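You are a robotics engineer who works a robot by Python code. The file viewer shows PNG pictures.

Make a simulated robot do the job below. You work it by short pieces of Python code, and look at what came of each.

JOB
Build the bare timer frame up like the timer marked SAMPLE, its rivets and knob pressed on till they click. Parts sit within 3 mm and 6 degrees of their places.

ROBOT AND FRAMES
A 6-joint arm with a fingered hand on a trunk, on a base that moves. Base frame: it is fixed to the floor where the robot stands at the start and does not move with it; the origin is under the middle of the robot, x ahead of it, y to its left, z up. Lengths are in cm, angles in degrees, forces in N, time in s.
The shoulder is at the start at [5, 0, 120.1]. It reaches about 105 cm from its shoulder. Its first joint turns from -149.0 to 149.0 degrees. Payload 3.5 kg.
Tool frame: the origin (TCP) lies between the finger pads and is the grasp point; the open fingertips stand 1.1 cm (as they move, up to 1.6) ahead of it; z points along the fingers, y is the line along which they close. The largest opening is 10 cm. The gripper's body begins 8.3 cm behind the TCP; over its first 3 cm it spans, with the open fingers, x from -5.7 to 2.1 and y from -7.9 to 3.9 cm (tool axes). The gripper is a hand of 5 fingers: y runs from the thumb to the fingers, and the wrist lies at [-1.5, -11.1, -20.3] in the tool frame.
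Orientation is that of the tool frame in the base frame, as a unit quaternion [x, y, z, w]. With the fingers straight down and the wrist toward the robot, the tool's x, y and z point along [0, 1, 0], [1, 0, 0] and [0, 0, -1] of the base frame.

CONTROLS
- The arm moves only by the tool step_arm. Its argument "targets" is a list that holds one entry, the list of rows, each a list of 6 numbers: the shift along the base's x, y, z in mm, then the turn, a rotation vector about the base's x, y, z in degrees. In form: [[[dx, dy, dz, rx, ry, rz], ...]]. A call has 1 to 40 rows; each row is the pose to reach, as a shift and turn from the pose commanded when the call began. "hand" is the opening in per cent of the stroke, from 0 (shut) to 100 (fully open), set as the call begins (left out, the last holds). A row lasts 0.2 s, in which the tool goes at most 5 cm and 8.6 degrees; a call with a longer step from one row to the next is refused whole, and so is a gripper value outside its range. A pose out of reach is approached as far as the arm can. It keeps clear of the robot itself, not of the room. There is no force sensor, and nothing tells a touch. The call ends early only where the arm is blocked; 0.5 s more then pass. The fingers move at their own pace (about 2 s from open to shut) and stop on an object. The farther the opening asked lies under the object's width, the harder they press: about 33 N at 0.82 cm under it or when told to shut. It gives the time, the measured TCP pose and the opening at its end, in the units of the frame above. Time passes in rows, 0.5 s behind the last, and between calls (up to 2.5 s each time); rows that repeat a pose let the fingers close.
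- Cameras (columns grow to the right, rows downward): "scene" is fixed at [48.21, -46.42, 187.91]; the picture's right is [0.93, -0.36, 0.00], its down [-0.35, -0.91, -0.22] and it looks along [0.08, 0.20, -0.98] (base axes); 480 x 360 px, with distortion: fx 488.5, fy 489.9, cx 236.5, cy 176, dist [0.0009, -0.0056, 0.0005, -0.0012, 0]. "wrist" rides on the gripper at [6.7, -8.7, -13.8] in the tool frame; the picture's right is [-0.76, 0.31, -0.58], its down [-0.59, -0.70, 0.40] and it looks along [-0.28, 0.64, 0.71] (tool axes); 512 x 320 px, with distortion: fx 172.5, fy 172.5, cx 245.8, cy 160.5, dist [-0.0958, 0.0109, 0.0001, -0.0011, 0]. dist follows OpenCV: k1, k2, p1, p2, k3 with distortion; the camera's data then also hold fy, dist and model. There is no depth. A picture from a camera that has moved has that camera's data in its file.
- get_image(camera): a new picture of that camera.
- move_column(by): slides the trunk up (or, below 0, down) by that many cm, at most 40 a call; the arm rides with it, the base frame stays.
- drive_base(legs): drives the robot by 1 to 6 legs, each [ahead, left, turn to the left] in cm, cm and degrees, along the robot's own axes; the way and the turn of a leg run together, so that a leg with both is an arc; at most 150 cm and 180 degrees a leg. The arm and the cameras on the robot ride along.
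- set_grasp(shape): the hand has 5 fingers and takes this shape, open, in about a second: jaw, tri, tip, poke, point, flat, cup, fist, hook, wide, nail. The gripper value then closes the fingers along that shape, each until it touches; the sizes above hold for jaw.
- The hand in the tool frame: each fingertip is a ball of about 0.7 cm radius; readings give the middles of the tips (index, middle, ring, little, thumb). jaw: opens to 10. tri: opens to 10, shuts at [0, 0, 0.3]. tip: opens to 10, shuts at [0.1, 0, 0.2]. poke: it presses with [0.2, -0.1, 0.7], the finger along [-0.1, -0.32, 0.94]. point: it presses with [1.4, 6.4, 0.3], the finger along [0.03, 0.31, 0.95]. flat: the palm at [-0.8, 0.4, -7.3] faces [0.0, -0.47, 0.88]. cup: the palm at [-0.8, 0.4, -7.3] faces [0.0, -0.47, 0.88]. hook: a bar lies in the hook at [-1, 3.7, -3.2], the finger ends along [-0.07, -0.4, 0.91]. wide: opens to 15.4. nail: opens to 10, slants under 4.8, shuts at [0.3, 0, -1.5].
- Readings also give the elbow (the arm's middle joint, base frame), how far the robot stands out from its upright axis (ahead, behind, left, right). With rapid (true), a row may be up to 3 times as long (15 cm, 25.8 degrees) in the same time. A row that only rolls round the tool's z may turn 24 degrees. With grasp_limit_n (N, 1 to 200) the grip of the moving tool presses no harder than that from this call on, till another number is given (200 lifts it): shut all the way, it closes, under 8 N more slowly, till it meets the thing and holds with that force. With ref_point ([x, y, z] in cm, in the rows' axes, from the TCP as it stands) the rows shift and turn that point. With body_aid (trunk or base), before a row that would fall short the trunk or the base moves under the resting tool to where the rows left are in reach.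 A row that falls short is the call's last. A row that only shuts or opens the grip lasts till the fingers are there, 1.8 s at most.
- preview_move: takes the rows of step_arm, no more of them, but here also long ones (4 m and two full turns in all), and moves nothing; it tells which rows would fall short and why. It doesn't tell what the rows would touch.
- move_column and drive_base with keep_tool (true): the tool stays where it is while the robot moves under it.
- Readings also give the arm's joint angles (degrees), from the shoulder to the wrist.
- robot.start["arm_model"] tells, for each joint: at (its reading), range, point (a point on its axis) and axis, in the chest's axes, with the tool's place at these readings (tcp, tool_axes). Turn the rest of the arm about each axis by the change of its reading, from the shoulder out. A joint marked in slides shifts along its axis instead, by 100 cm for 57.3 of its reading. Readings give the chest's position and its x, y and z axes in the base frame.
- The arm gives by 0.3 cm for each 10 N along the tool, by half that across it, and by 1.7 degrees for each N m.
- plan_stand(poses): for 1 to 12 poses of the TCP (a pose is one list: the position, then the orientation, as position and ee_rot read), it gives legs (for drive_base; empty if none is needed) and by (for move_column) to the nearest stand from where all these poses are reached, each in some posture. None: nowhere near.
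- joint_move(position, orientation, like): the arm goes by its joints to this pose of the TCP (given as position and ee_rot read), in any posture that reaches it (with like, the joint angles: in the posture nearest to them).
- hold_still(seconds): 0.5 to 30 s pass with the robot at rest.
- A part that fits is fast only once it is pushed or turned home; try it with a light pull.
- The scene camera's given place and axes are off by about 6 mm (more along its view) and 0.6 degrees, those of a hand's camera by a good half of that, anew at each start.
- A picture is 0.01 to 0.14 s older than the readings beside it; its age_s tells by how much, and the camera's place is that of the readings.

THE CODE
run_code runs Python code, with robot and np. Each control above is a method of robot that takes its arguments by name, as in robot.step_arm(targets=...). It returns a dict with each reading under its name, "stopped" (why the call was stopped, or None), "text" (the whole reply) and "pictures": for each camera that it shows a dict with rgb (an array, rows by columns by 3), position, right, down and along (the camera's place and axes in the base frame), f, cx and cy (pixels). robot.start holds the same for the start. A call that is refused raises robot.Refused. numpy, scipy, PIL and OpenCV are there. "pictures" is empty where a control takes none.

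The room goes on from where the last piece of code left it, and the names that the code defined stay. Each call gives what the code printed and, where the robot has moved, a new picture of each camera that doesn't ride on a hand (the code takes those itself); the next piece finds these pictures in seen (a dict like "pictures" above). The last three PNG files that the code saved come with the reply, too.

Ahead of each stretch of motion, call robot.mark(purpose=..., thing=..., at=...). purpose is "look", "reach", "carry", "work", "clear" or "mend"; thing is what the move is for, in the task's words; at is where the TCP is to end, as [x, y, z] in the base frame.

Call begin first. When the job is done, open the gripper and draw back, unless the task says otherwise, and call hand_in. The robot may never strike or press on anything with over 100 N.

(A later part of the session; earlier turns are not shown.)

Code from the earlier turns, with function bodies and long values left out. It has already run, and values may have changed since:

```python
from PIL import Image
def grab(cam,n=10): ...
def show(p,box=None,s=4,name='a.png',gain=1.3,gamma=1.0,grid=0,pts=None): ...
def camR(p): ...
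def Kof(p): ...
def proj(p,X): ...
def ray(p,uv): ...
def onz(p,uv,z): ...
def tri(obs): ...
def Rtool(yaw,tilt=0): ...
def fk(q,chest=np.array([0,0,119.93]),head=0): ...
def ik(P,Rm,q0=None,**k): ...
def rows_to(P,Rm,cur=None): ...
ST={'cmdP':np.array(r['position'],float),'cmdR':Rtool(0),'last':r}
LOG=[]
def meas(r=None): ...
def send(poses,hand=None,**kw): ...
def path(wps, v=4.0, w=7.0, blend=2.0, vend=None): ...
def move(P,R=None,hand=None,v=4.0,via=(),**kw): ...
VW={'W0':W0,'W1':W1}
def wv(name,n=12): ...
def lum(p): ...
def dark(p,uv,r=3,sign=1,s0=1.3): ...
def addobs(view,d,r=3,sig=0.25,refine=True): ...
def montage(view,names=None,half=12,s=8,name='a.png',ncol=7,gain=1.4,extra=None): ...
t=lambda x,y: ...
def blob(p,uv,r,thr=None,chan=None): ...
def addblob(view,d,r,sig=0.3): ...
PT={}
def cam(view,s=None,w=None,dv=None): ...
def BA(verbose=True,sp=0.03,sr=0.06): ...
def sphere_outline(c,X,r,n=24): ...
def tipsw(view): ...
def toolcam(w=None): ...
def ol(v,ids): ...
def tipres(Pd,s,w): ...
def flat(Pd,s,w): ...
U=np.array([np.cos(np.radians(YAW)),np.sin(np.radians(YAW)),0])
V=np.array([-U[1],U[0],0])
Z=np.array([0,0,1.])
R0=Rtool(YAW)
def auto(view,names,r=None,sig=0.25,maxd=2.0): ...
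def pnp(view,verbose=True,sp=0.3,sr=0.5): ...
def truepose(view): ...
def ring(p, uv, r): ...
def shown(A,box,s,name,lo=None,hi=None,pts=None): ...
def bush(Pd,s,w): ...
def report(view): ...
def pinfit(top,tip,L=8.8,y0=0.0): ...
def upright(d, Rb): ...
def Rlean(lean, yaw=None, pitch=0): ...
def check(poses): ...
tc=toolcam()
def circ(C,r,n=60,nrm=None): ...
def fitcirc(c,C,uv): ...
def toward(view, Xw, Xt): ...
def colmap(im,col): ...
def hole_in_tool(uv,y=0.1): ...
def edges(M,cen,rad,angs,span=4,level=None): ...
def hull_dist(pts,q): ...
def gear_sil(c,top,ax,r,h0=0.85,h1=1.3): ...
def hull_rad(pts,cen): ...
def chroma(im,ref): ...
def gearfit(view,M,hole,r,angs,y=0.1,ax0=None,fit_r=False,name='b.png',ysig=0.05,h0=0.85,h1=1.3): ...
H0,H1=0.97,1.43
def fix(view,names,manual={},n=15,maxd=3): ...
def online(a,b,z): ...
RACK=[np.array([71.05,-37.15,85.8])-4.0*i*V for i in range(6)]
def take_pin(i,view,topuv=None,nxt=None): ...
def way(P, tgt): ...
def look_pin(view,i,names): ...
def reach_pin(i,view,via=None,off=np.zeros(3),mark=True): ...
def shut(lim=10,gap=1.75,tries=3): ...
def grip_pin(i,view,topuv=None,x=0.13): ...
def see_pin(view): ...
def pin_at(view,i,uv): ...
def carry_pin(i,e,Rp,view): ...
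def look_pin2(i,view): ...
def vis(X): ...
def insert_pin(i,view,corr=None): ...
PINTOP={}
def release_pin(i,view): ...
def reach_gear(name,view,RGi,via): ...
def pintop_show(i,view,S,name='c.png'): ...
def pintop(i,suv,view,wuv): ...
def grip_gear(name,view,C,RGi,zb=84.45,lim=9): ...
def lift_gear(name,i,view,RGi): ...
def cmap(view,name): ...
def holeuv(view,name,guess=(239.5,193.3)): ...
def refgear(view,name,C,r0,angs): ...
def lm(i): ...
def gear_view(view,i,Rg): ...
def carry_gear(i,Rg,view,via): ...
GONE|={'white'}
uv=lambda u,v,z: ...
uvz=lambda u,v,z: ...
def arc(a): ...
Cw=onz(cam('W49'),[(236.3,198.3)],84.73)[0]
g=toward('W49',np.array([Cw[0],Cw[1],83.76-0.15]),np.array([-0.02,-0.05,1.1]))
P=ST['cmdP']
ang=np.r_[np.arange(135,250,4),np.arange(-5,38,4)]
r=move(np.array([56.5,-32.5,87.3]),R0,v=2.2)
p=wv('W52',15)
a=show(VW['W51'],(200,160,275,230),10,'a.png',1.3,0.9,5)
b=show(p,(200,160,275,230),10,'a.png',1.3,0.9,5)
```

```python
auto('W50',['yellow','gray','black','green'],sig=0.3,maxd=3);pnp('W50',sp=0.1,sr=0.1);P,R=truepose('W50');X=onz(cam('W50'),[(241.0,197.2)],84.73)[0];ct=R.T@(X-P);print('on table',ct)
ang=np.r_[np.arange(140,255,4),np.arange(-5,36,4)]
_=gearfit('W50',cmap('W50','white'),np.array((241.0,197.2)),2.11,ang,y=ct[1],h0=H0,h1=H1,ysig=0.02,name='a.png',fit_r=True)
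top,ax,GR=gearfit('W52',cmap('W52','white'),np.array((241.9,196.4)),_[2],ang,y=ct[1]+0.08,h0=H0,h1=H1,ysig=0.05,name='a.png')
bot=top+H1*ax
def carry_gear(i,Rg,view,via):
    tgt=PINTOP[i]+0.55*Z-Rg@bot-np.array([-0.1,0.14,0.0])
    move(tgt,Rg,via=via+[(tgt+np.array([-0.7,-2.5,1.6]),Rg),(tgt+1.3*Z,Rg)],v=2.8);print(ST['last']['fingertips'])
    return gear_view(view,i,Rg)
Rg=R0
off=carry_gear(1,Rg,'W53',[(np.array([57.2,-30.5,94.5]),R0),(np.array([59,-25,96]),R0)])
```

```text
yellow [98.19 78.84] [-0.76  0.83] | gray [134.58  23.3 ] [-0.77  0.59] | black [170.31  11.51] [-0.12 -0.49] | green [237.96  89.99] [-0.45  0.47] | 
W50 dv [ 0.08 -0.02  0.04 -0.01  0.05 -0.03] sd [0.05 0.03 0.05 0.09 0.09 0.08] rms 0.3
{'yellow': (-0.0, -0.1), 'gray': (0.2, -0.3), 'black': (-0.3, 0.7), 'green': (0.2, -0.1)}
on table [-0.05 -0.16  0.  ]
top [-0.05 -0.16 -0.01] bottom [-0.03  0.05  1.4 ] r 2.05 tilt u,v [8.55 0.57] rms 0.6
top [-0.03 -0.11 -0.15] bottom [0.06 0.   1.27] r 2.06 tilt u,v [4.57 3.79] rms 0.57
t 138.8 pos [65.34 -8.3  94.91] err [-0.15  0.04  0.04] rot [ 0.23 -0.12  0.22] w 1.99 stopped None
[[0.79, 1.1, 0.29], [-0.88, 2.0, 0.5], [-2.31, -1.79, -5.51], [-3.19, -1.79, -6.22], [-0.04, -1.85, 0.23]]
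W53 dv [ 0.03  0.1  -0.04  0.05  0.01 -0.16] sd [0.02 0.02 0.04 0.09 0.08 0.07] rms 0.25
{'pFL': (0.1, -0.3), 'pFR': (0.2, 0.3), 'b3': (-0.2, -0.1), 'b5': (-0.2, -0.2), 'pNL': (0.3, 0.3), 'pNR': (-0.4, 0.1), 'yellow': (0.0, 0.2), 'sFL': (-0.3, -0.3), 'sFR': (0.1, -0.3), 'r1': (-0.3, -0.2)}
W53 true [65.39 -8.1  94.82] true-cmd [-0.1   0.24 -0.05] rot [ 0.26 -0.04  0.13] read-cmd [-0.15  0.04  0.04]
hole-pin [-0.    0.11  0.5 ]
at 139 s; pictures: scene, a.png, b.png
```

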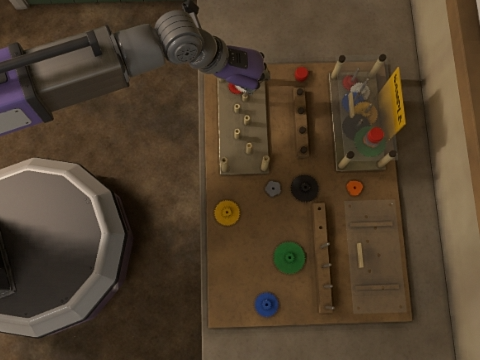

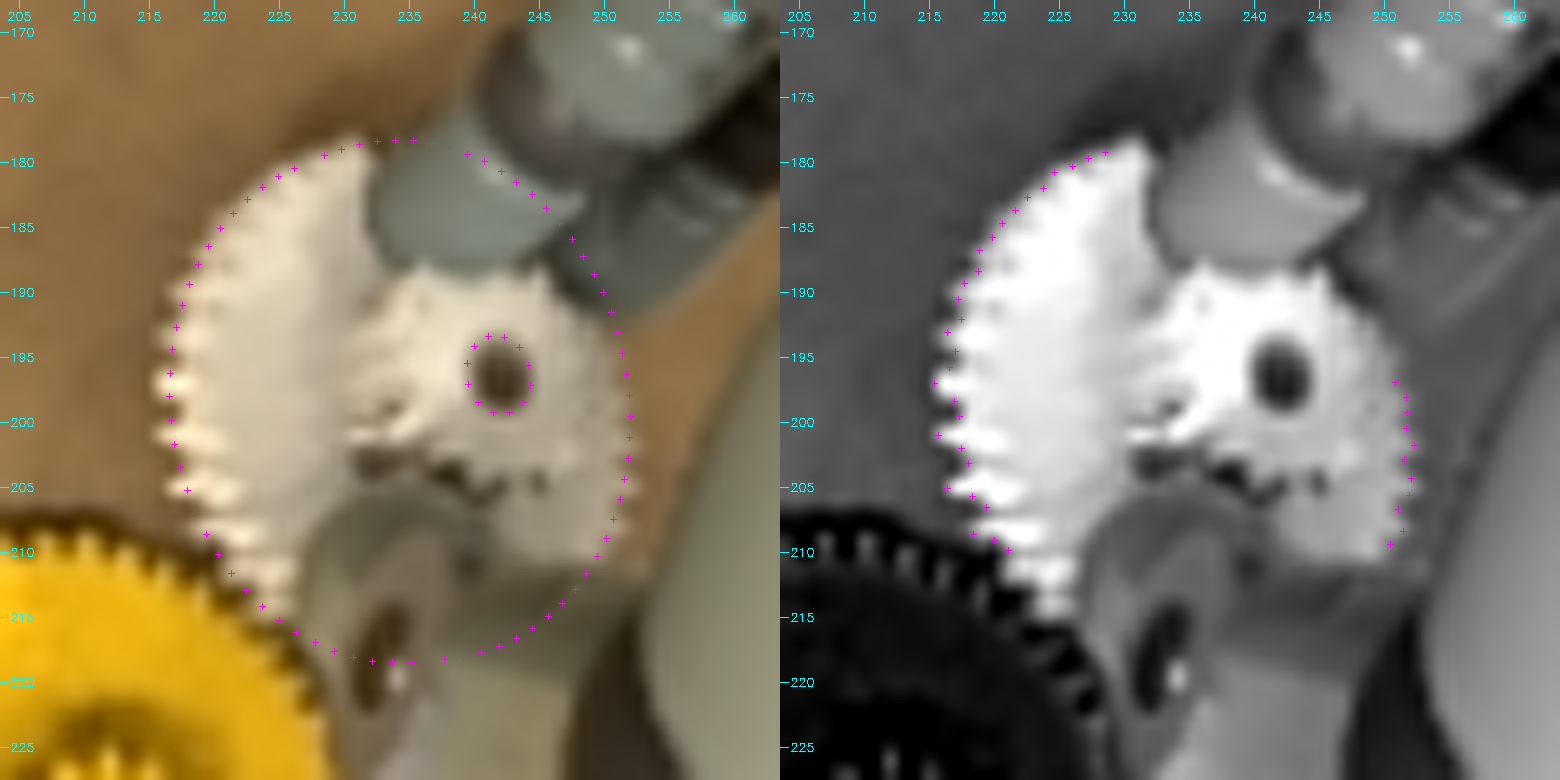

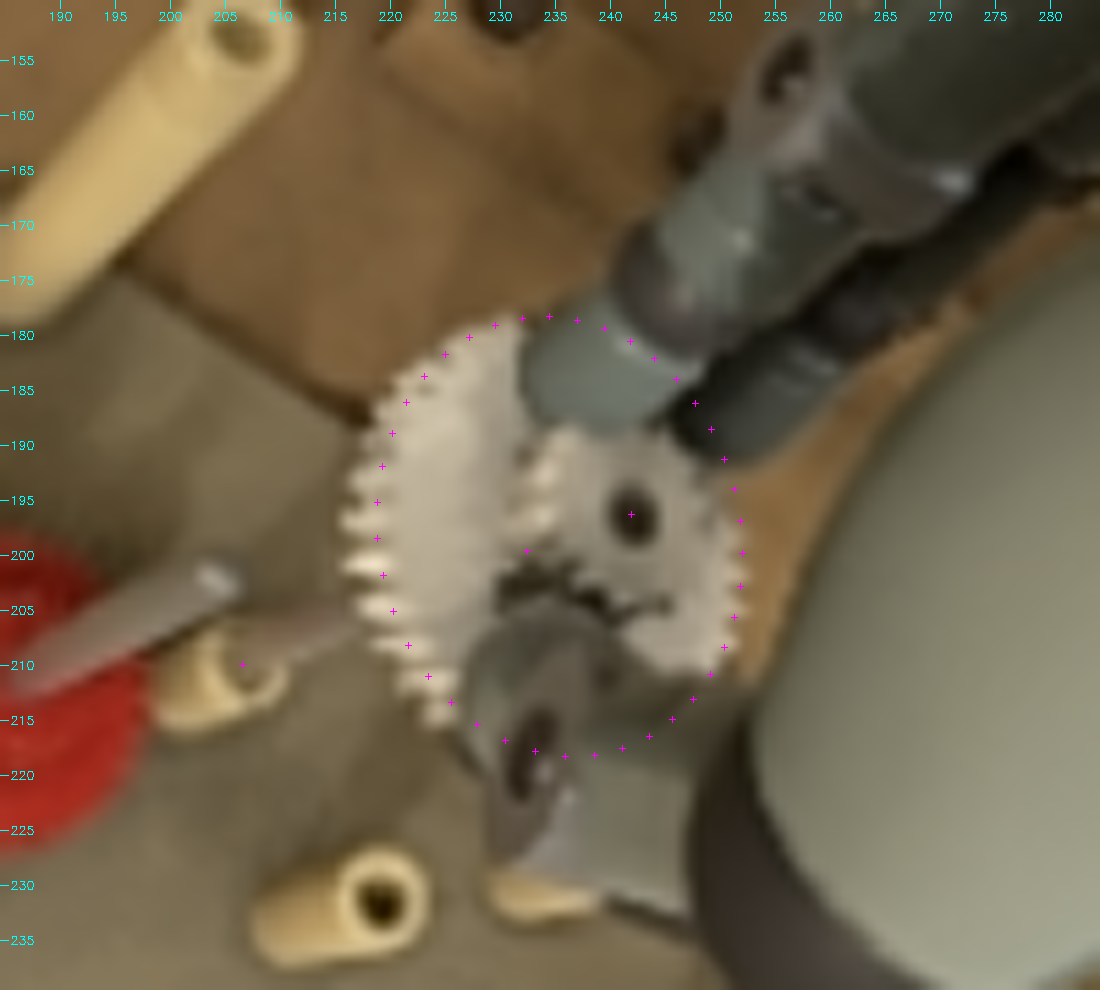

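```python
P,R=truepose('W49');ct=R.T@(Cw-P)
a1=gearfit('W49',cmap('W49','white'),np.array((236.3,198.3)),2.11,ang,y=ct[1],h0=H0,h1=H1,ysig=0.02,name='a.png',fit_r=True)
a2=gearfit('W49',cmap('W49','white'),np.array((236.3,198.3)),2.11,np.arange(130,400,4),y=ct[1],h0=H0,h1=H1,ysig=0.02,name='a.png',fit_r=True)
ang2=np.r_[np.arange(118,255,4),np.arange(-5,36,4)]
a3=gearfit('W53',cmap('W53','white'),np.array((242.0,196.4)),a1[2],ang2,y=-0.08,h0=H0,h1=H1,ysig=0.05,name='b.png')
```

```text
top [-0.08  0.03  1.04] bottom [-0.08  0.31  2.44] r 2.02 tilt u,v [11.14 -0.07] rms 0.67
top [-0.07  0.03  0.95] bottom [-0.07  0.11  2.38] r 2.03 tilt u,v [ 3.   -0.14] rms 0.66
top [-0.01 -0.15 -0.21] bottom [ 0.09 -0.02  1.21] r 2.05 tilt u,v [5.23 4.05] rms 0.56
at 139 s; pictures: a.png, b.png
```

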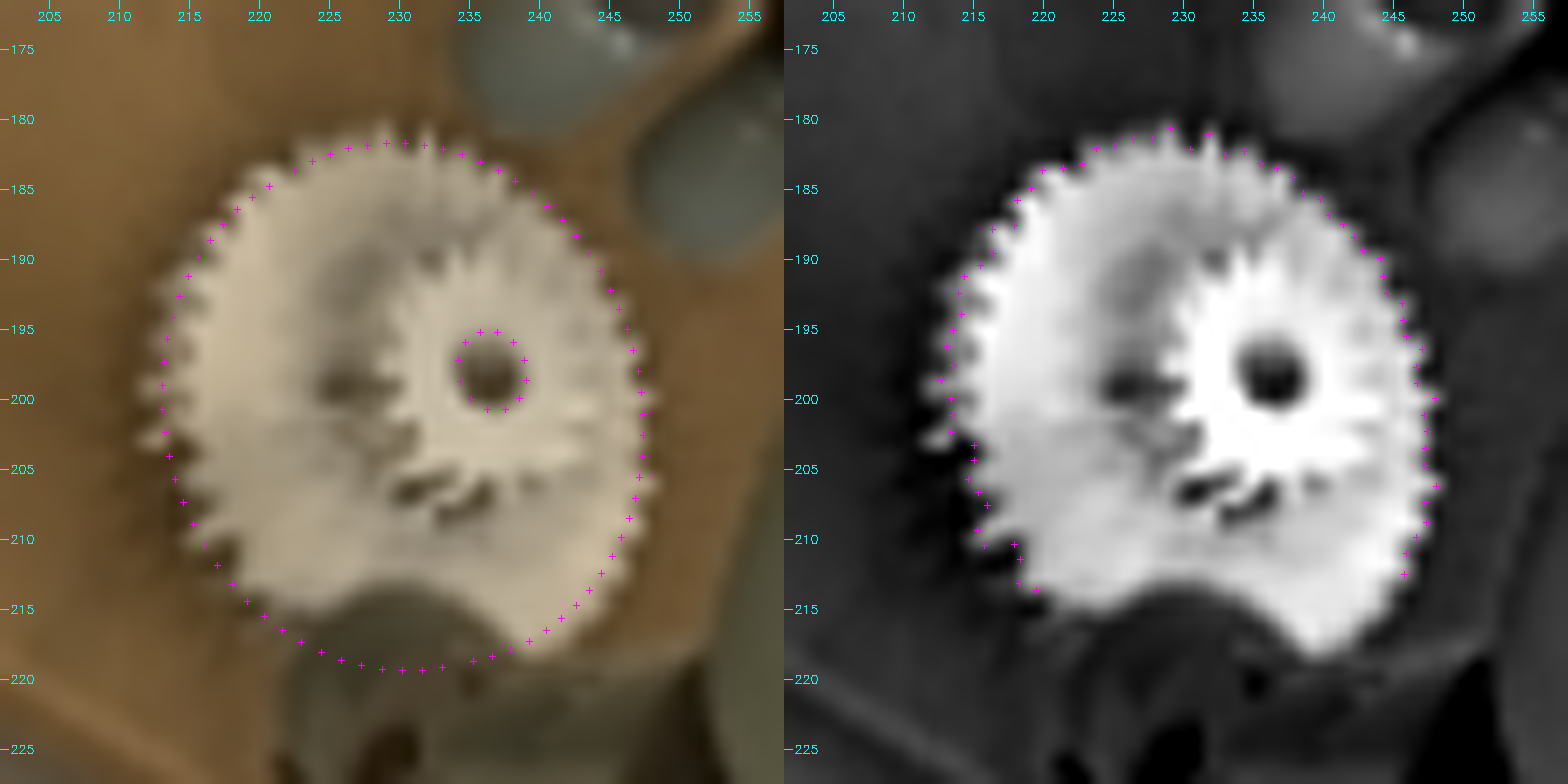

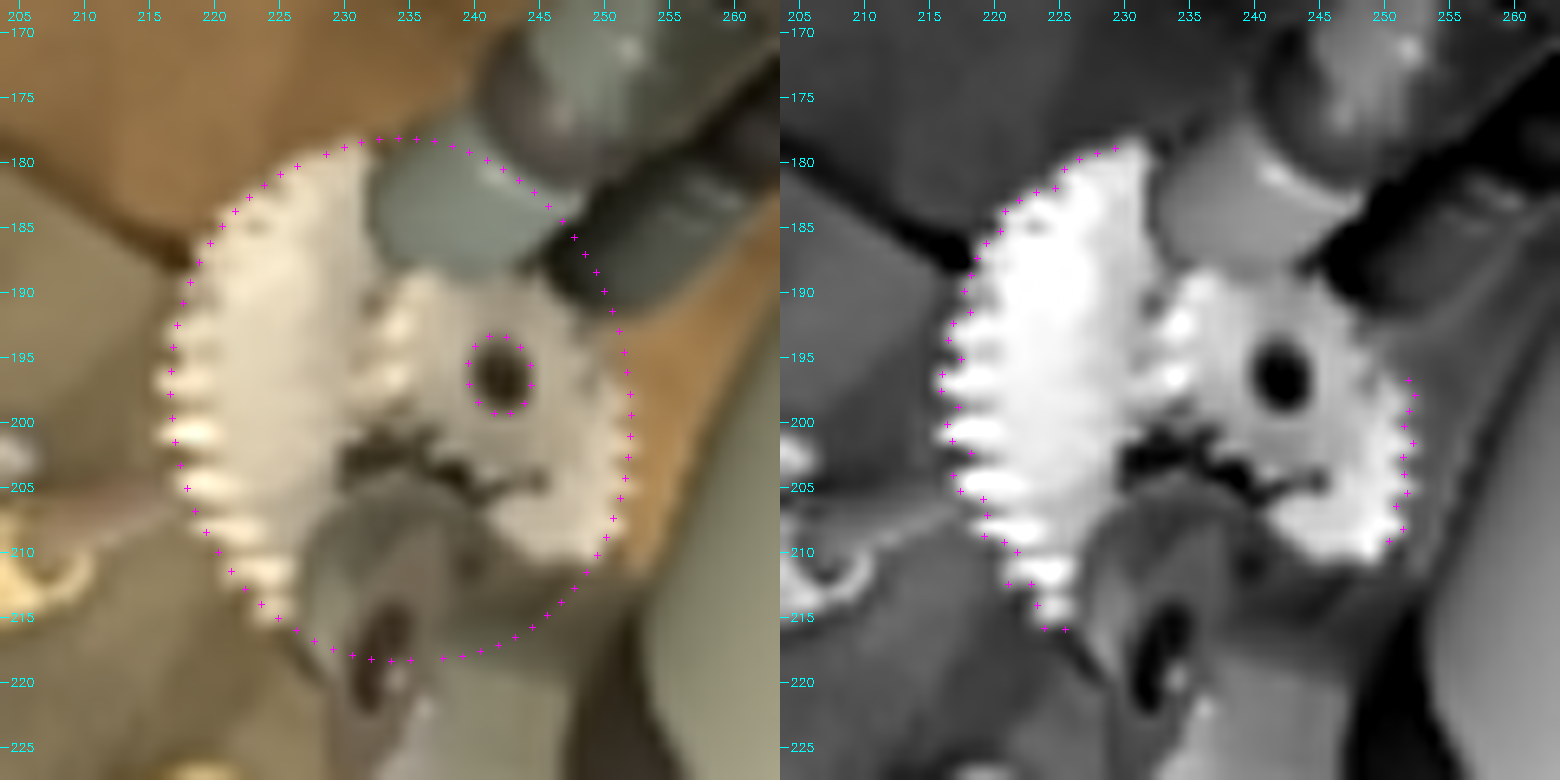

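```python
bot=np.array([0.05,-0.2,1.3])
def thread(i,view,Rg,v2,depth=0.8):
    P,R=truepose(view);off=P+R@bot-PINTOP[i];print('off',off)
    P0=ST['cmdP']-off*[1,1,0];h=off[2]
    r=send([(P0-k*Z,Rg) for k in (0.05,h*0.6,h+0.1,h+0.45,h+depth)]);print(r['fingertips'])
    return gear_view(v2,i,Rg)
off=thread(1,'W53',Rg,'W54')
```

```text
off [-0.19  0.16  0.47]
t 140.1 pos [65.71 -8.47 93.48] err [ 0.02  0.04 -0.12] rot [ 0.23 -0.12  0.22] w 1.99 stopped None
[[0.79, 1.1, 0.29], [-0.88, 2.0, 0.5], [-2.31, -1.79, -5.51], [-3.19, -1.79, -6.22], [-0.04, -1.85, 0.23]]
W54 dv [-0.04  0.1   0.05  0.05 -0.03 -0.01] sd [0.02 0.02 0.03 0.08 0.08 0.06] rms 0.48
{'pFL': (-0.0, -0.4), 'pFR': (0.1, 0.2), 'b5': (-0.1, 0.3), 'pNL': (0.0, 0.3), 'yellow': (-0.0, 0.4), 'sFL': (-0.1, -0.2), 'sFR': (0.2, -0.3), 'blue': (-0.1, -1.9), 'r1': (0.0, -0.1)}
W54 true [65.54 -8.31 93.47] true-cmd [-0.15  0.2  -0.12] rot [ 0.21 -0.1   0.21] read-cmd [ 0.02  0.04 -0.12]
hole-pin [-0.04 -0.05 -0.88]
at 140 s; pictures: scene, b.png
```

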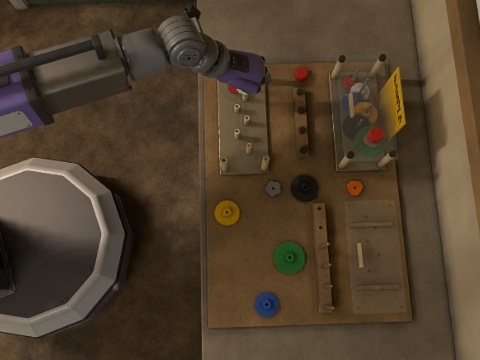

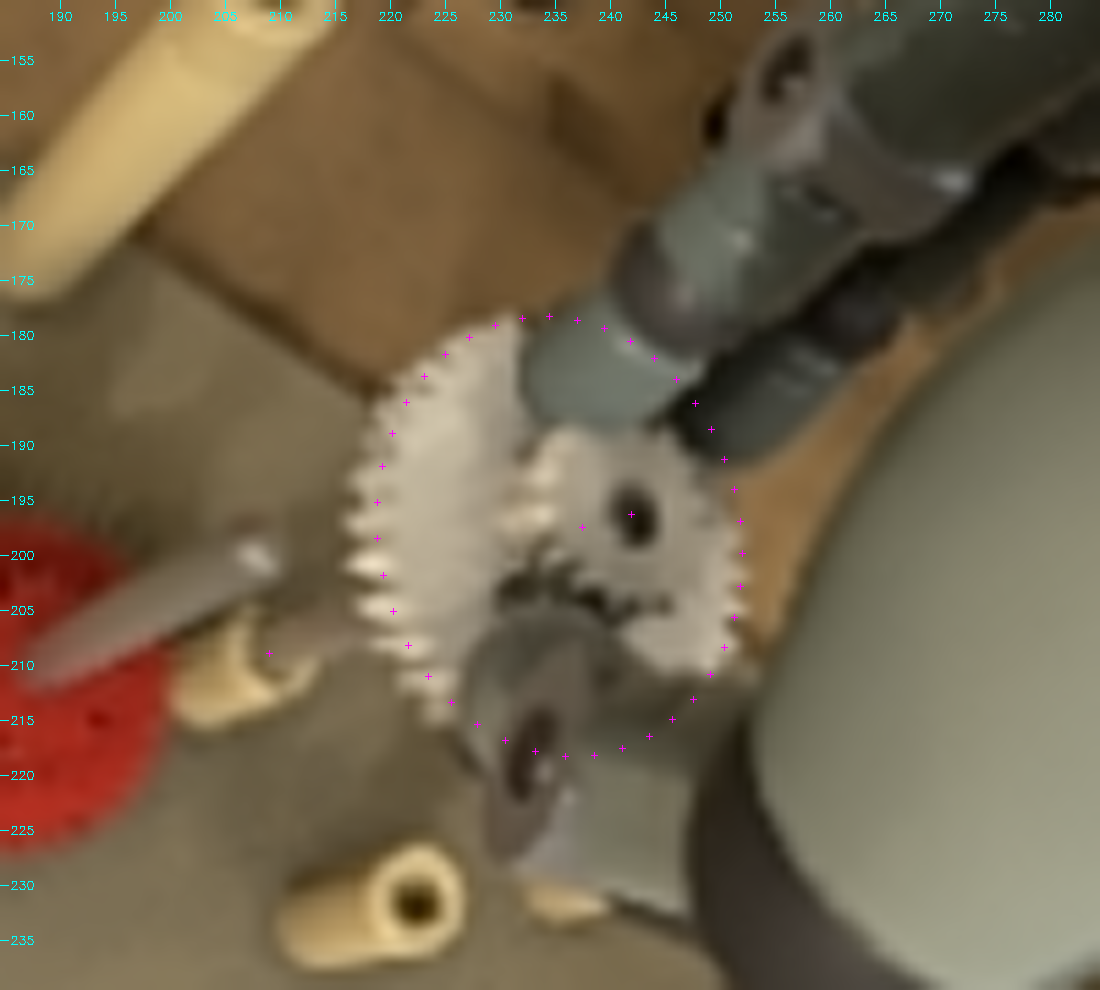

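```python
def lower(i,view,Rg,v2,dz=0.15):
    b=PT['b%d'%(i+1)]
    g=toward(view,online(PINTOP[i],b,b[2]+dz),bot);g1=toward(view,online(PINTOP[i],b,b[2]+1.1),bot)
    P=ST['cmdP'];n=max(2,int(np.ceil((P[2]-g1[2])/1.4)))
    ks=np.r_[0.4,np.arange(1,n)+0.2,n]/n
    r=send([(P+(g1-P)*k,Rg) for k in ks]+[(g1+(g-g1)*k,Rg) for k in (0.4,0.75,1)]);print(r['fingertips'])
    P,R=fix(v2,lm(i));print('bottom-bush',P+R@bot-b)
    c=cam(v2);show(VW[v2],(175,135,295,245),9,'b.png',1.3,0.9,5,pts=np.r_[proj(c,[PINTOP[i],b+H1*Z]),proj(tc,circ(top+H0*ax,GR,40,ax)),proj(tc,top)])
lower(1,'W54',Rg,'W55')
```

```text
t 142.2 pos [65.73 -8.32 87.74] err [-0.18  0.09  0.04] rot [ 0.23 -0.12  0.22] w 2.0 stopped None
[[0.79, 1.1, 0.29], [-0.89, 1.92, 0.45], [-2.31, -1.79, -5.51], [-3.19, -1.79, -6.22], [-0.04, -1.85, 0.23]]
W55 dv [ 0.06 -0.05 -0.01  0.03 -0.05 -0.11] sd [0.02 0.02 0.03 0.08 0.08 0.06] rms 0.55
{'pFL': (0.0, -0.5), 'pFR': (0.1, 1.0), 'b5': (0.2, -0.2), 'b6': (-0.9, 1.3), 'pNL': (0.2, 0.3), 'yellow': (-0.0, -0.3), 'sFL': (-0.0, -0.7), 'sFR': (0.2, -0.6), 'r1': (-0.0, -0.7)}
W55 true [65.71 -8.23 87.64] true-cmd [-0.2   0.19 -0.06] rot [ 0.19 -0.01  0.11] read-cmd [-0.18  0.09  0.04]
bottom-bush [-0.06 -0.01  0.21]
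at 142 s; pictures: scene, b.png
```

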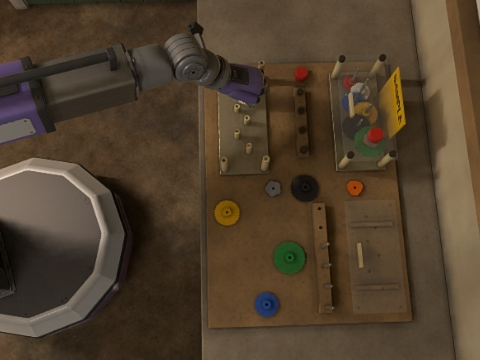

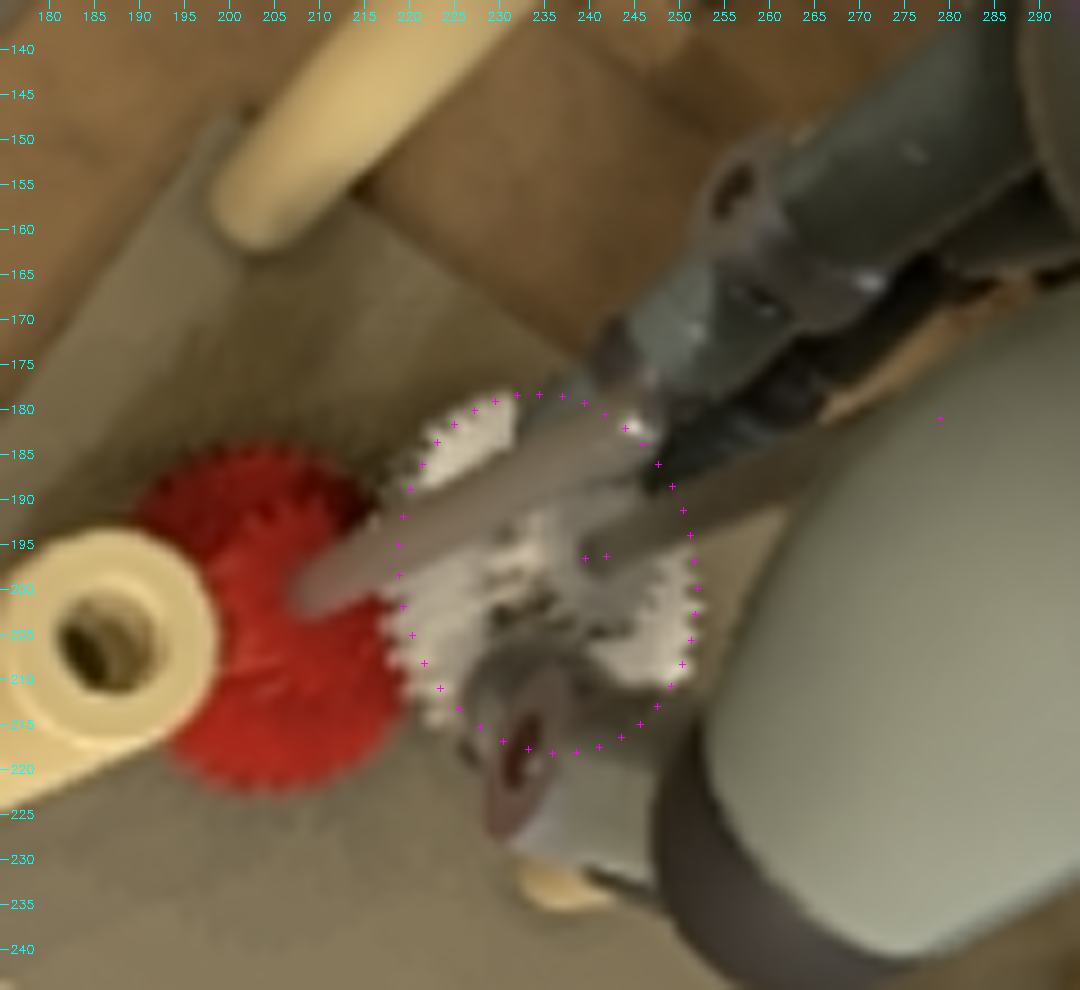

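```python
import inspect
S=grab('scene',10);show(S,(0,0,480,360),2,'a.png',1.2)
show(VW['W55'],(0,0,512,320),2,'b.png',1.3)
```

```text
at 142 s; pictures: a.png, b.png
```

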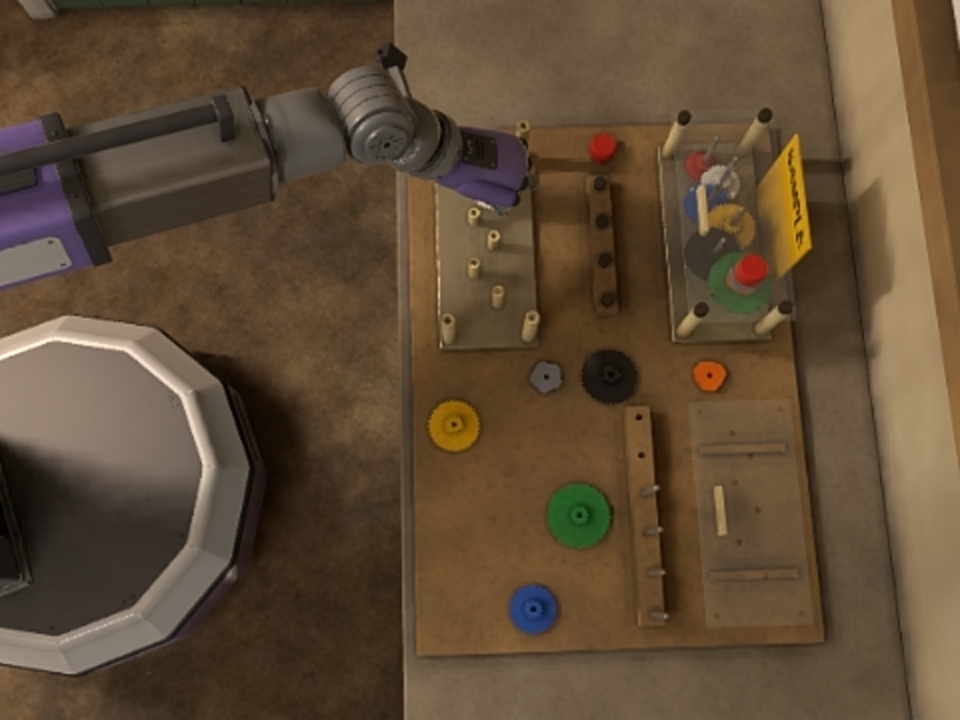

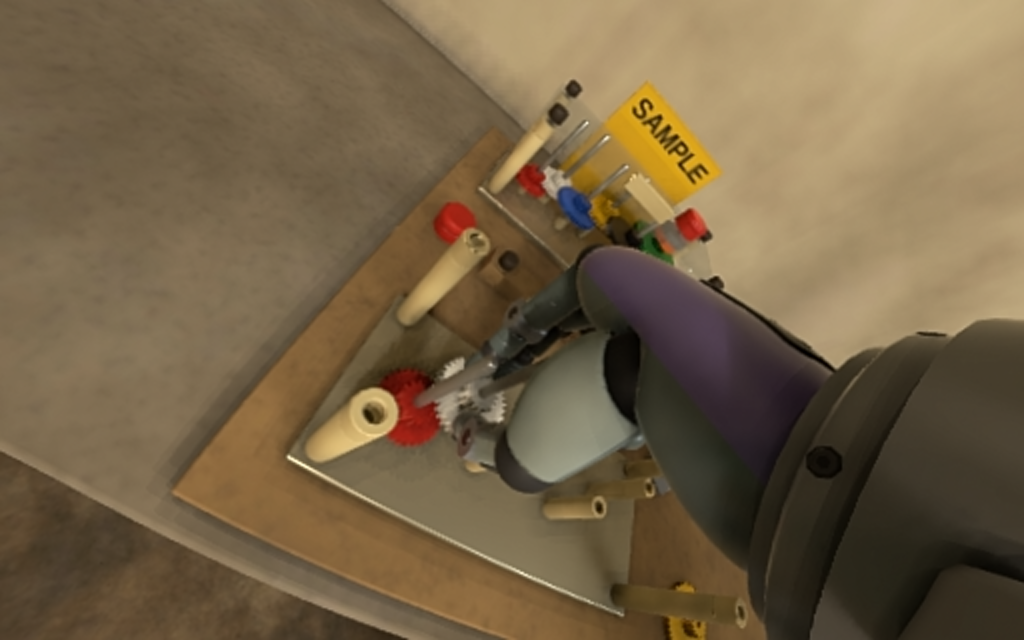

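```python
P=ST['cmdP'].copy();R=ST['cmdR']
robot.mark(purpose='clear',thing='white gear',at=list(P+8.2*Z))
r=send([(P-0.12*Z,R),(P-0.14*Z,R),(P-0.14*Z,R),(P+0.3*Z,R),(P+1.5*Z,R),(P+3.5*Z,R),(P+5.8*Z,R),(P+7.5*Z,R),(P+8.2*Z,R)],hand=31);print(r['fingertips'])
P,R=fix('W56',lm(1))
c=cam('W56')
show(VW['W56'],(150,150,300,270),7,'b.png',1.3,0.9,10,pts=proj(c,[PINTOP[1],PT['b2']+H1*Z,PT['b1']+H1*Z]))
```

```text
t 144.4 pos [65.81 -8.37 95.91] err [-0.1   0.04  0.01] rot [ 0.23 -0.12  0.12] w 2.96 stopped None
[[0.83, 2.3, 0.44], [-0.81, 2.24, 0.37], [-2.28, -1.71, -4.15], [-3.25, -1.67, -4.92], [0.01, -2.31, 0.3]]
W56 dv [ 0.09 -0.03 -0.11  0.02  0.02 -0.13] sd [0.02 0.02 0.04 0.08 0.08 0.06] rms 0.51
{'pFL': (0.1, -0.0), 'pFR': (-0.0, 0.2), 'b3': (0.0, -0.3), 'b5': (-0.1, -0.2), 'pNL': (-0.0, -0.1), 'pNR': (-0.3, 0.2), 'yellow': (1.8, 0.0), 'sFL': (-0.6, -0.3), 'sFR': (0.1, -0.3), 'blue': (-0.4, 1.2), 'r1': (0.1, 0.1)}
W56 true [65.76 -8.3  95.89] true-cmd [-0.15  0.12 -0.01] rot [ 0.18 -0.1   0.07] read-cmd [-0.1   0.04  0.01]
at 144 s; pictures: scene, b.png
```

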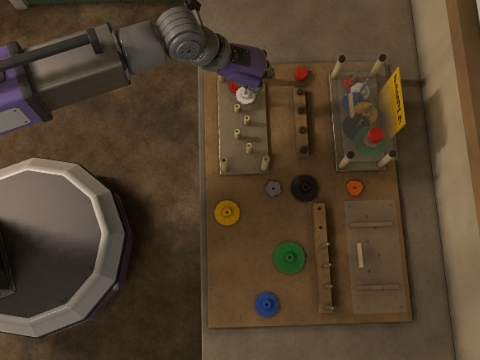

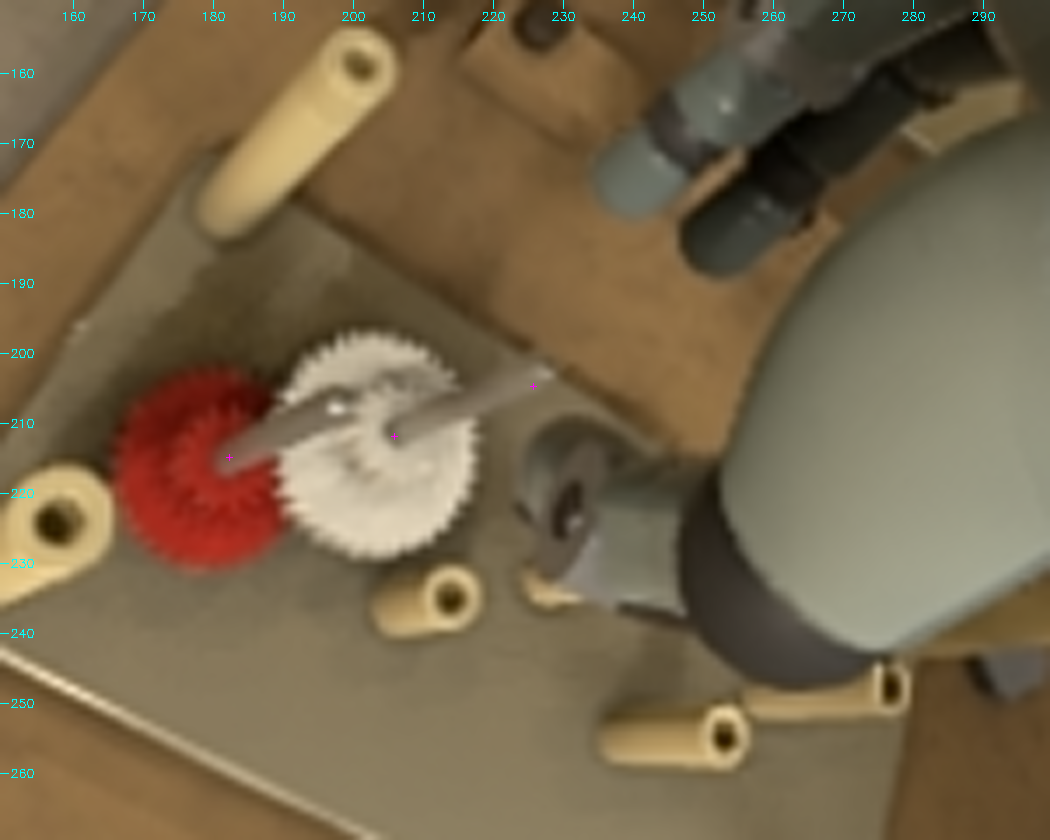

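```python
def reach_pin(i,view,via=None,hand=15):
    g=RACK[i]*[1,1,0]+[0,0,91.1]-0.12*V+0.08*U-np.array([-0.13,0.12,0])
    robot.mark(purpose='reach',thing='axle pin %d'%(i+1),at=list(g))
    ST['last']=robot.set_grasp(shape='tip')
    via=(via or [])+[(g+4.6*Z+2.5*V,R0),(g+3.0*Z,R0)]
    move(g,R0,via=via,hand=hand,v=3.3,grasp_limit_n=200);print(ST['last']['fingertips'])
    P,R=fix(view,[n for n in ['green','gray','black','orange','blue','pNR','yellow'] if n not in GONE and vis(PT[n])])
    c=cam(view);axp=[RACK[i]+h*Z for h in (0,2,4,6.45)]
    print('pin in tool',R.T@(RACK[i]*[1,1,0]+[0,0,P[2]-0.28]-P))
    show(VW[view],(205,175,270,225),16,'b.png',1.8,0.9,5,pts=proj(c,axp))
reach_pin(2,'W57')
```

```text
t 149.1 pos [ 68.5  -45.02  90.99] err [-0.04 -0.07 -0.11] rot [ 0.23 -0.12  0.22] w 1.52 stopped None
[[0.11, 1.53, 0.3], [-0.86, -1.24, -3.16], [-2.39, -1.72, -4.11], [-3.42, -1.65, -4.89], [-0.05, -1.57, 0.3]]
W57 dv [ 0.04  0.14  0.03  0.02 -0.   -0.01] sd [0.02 0.02 0.04 0.1  0.09 0.07] rms 0.12
{'green': (-0.0, -0.1), 'gray': (0.0, 0.1), 'black': (-0.2, -0.2), 'orange': (0.2, 0.1)}
W57 true [ 68.49 -44.91  91.03] true-cmd [-0.06  0.04 -0.07] rot [ 0.33 -0.1   0.24] read-cmd [-0.04 -0.07 -0.11]
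pin in tool [ 0.17 -0.17  0.28]
at 149 s; pictures: scene, b.png
```

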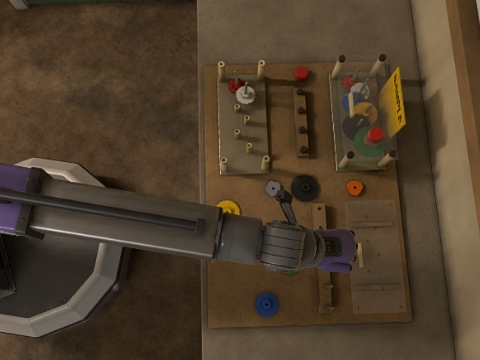

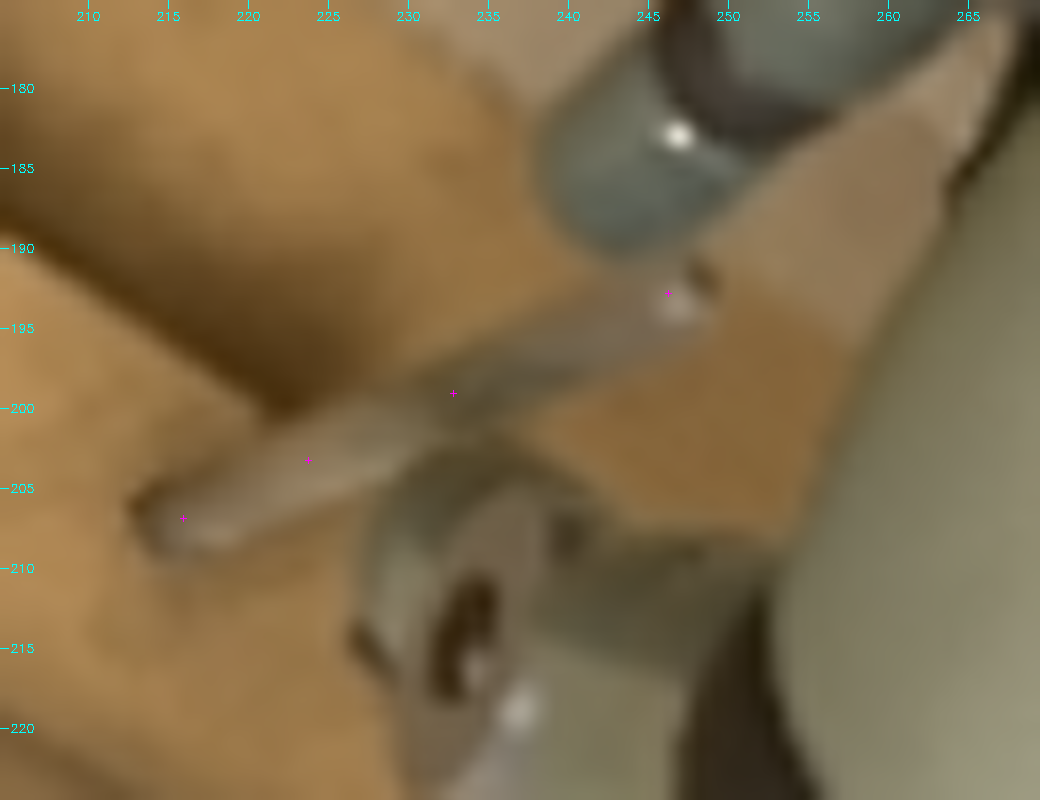

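```python
top=pin_at('W57',2,(246.3,193.3))
# past good grips for comparison
for k in range(len(LOG)):
    r=LOG[k][2]
    if r['shape']=='tip' and 90.5<r['position'][2]<91.7 and r['position'][1]<-35: print(k,r['time_s'],LOG[k][0].round(2),r['fingertips'][0],r['fingertips'][4])
```

```text
W57 lean [-0.05 -0.01] top [ 0.17 -0.23 -1.24] at pinch [ 0.16 -0.21  0.28]
2 11.3 [ 71.07 -37.36  91.45] [0.02, 1.72, 0.29] [0.01, -1.79, 0.32]
3 11.9 [ 70.91 -37.89  91.45] [0.02, 1.72, 0.29] [0.01, -1.79, 0.32]
4 13.9 [ 70.91 -37.89  91.45] [0.12, 0.9, 0.22] [0.11, -0.73, 0.34]
25 52.0 [ 69.71 -41.11  91.45] [0.08, 1.76, 0.34] [-0.12, -1.94, 0.3]
26 52.6 [ 69.88 -41.19  91.63] [0.08, 1.76, 0.34] [-0.12, -1.94, 0.3]
27 54.6 [ 69.88 -41.19  91.63] [0.15, 1.58, 0.29] [0.16, -0.61, 0.35]
30 62.8 [ 69.9  -41.75  91.36] [0.03, 1.7, 0.46] [-0.06, -1.73, 0.3]
31 65.0 [ 69.9  -41.75  91.36] [0.09, 1.17, 0.22] [0.12, -0.47, 0.3]
33 68.7 [ 69.86 -41.8   91.18] [0.18, 1.54, 0.3] [-0.05, -1.66, 0.34]
34 72.4 [ 69.88 -41.72  91.18] [0.12, 1.06, 0.16] [0.21, -0.01, 0.07]
35 77.0 [ 69.88 -41.72  91.18] [0.15, 1.37, 0.31] [-0.03, -1.52, 0.32]
36 77.7 [ 70.24 -40.94  91.17] [0.12, 1.45, 0.32] [0.0, -1.6, 0.3]
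37 78.8 [ 70.17 -40.85  91.17] [0.12, 1.45, 0.32] [0.1, -0.95, 0.31]
39 82.2 [ 70.08 -40.83  91.18] [0.07, 1.23, 0.35] [-0.05, -1.32, 0.24]
40 82.8 [ 70.26 -40.92  91.18] [0.07, 1.23, 0.35] [-0.05, -1.32, 0.24]
41 84.1 [ 70.26 -40.92  91.18] [0.23, 0.72, 0.22] [-0.05, -0.9, 0.26]
68 149.1 [ 68.54 -44.95  91.1 ] [0.11, 1.53, 0.3] [-0.05, -1.57, 0.3]
at 149 s; pictures: none, as the robot has not moved
```

```python
P=ST['cmdP']+0.06*V-0.10*U
send([(P,R0)])
r=send([(P,R0)]*4,hand=0,grasp_limit_n=8);print(r['fingertips'])
fix('W58',['green','gray','black','orange'])
c=cam('W58');axp=[RACK[2]+h*Z for h in (0,2,4,6.45)]
show(VW['W58'],(205,175,270,225),16,'b.png',1.8,0.9,5,pts=proj(c,axp))
```

```text
t 149.5 pos [ 68.37 -44.8   91.1 ] err [-0.1   0.06  0.  ] rot [ 0.23 -0.12  0.22] w 1.52 stopped None
t 151.7 pos [ 68.45 -44.83  91.06] err [-0.02  0.03 -0.04] rot [ 0.23 -0.12  0.22] w 1.0 stopped None
[[0.24, 0.92, 0.21], [-0.91, -1.08, -3.43], [-2.27, -1.91, -4.86], [-3.2, -1.73, -5.7], [0.34, -0.11, 0.27]]
W58 dv [ 0.02 -0.   -0.02  0.    0.02  0.02] sd [0.02 0.02 0.04 0.1  0.09 0.07] rms 0.26
{'green': (0.1, -0.3), 'gray': (-0.3, -0.2), 'black': (0.3, 0.5), 'orange': (-0.0, 0.0)}
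W58 true [ 68.5  -44.7   91.07] true-cmd [ 0.03  0.16 -0.03] rot [ 0.24 -0.07  0.23] read-cmd [-0.02  0.03 -0.04]
at 152 s; pictures: scene, b.png
```

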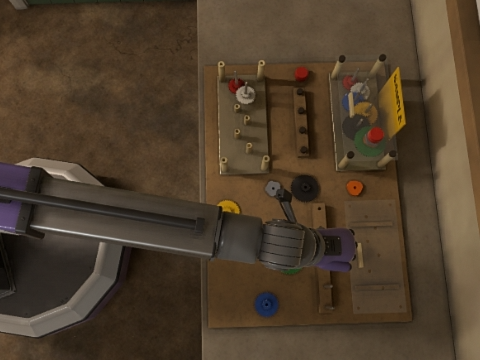

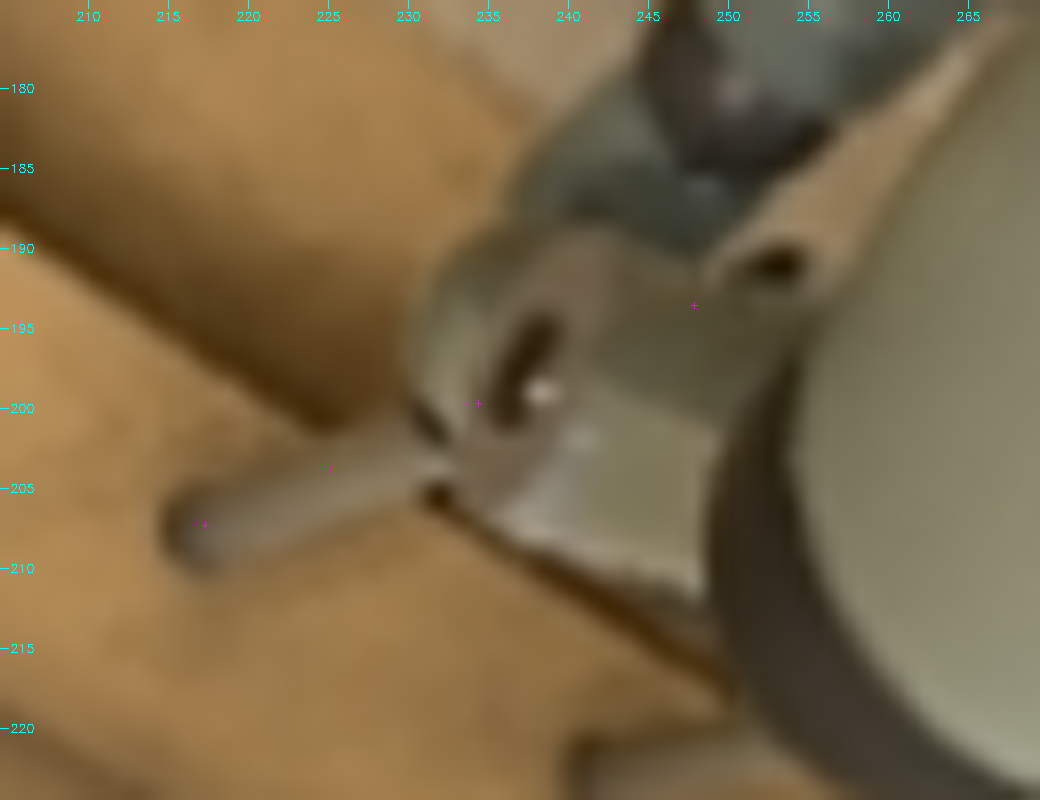

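```python
robot.mark(purpose='mend',thing='axle pin 3',at=list(ST['cmdP']))
P=ST['cmdP']-0.3*V+0.1*U
r=send([(ST['cmdP'],R0),(ST['cmdP'],R0),(P,R0)],hand=14,grasp_limit_n=200);print(r['fingertips'])
def look_pin(i,view):
    P,R=fix(view,[n for n in ['green','gray','black','orange','blue','pNR','yellow'] if n not in GONE and vis(PT[n])],n=25)
    c=cam(view);axp=[RACK[i]+h*Z for h in (0,2,4,6.45)]
    p=VW[view];im=p['rgb'];ch=(im[...,2]/(im.sum(2)+10))
    a=show(p,(208,180,268,215),18,'b.png',1.8,0.9,5,pts=proj(c,axp));b=shown(ch,(208,180,268,215),18,'b.png')
    Image.fromarray(np.vstack([a,b])).save('b.png')
look_pin(2,'W59')
```

```text
t 153.2 pos [ 68.39 -45.12  91.1 ] err [-0.07  0.06  0.  ] rot [ 0.23 -0.12  0.22] w 1.4 stopped None
[[0.09, 1.37, 0.37], [-0.92, -1.19, -3.18], [-2.36, -1.68, -4.05], [-3.27, -1.66, -4.94], [0.03, -1.44, 0.29]]
W59 dv [ 0.12  0.16 -0.01  0.02 -0.02 -0.03] sd [0.02 0.02 0.04 0.1  0.09 0.07] rms 0.12
{'green': (-0.1, -0.2), 'gray': (-0.1, -0.0), 'black': (-0.0, 0.1), 'orange': (0.2, 0.0)}
W59 true [ 68.4  -45.    91.05] true-cmd [-0.07  0.18 -0.05] rot [ 0.25 -0.02  0.21] read-cmd [-0.07  0.06  0.  ]
at 153 s; pictures: scene, b.png
```

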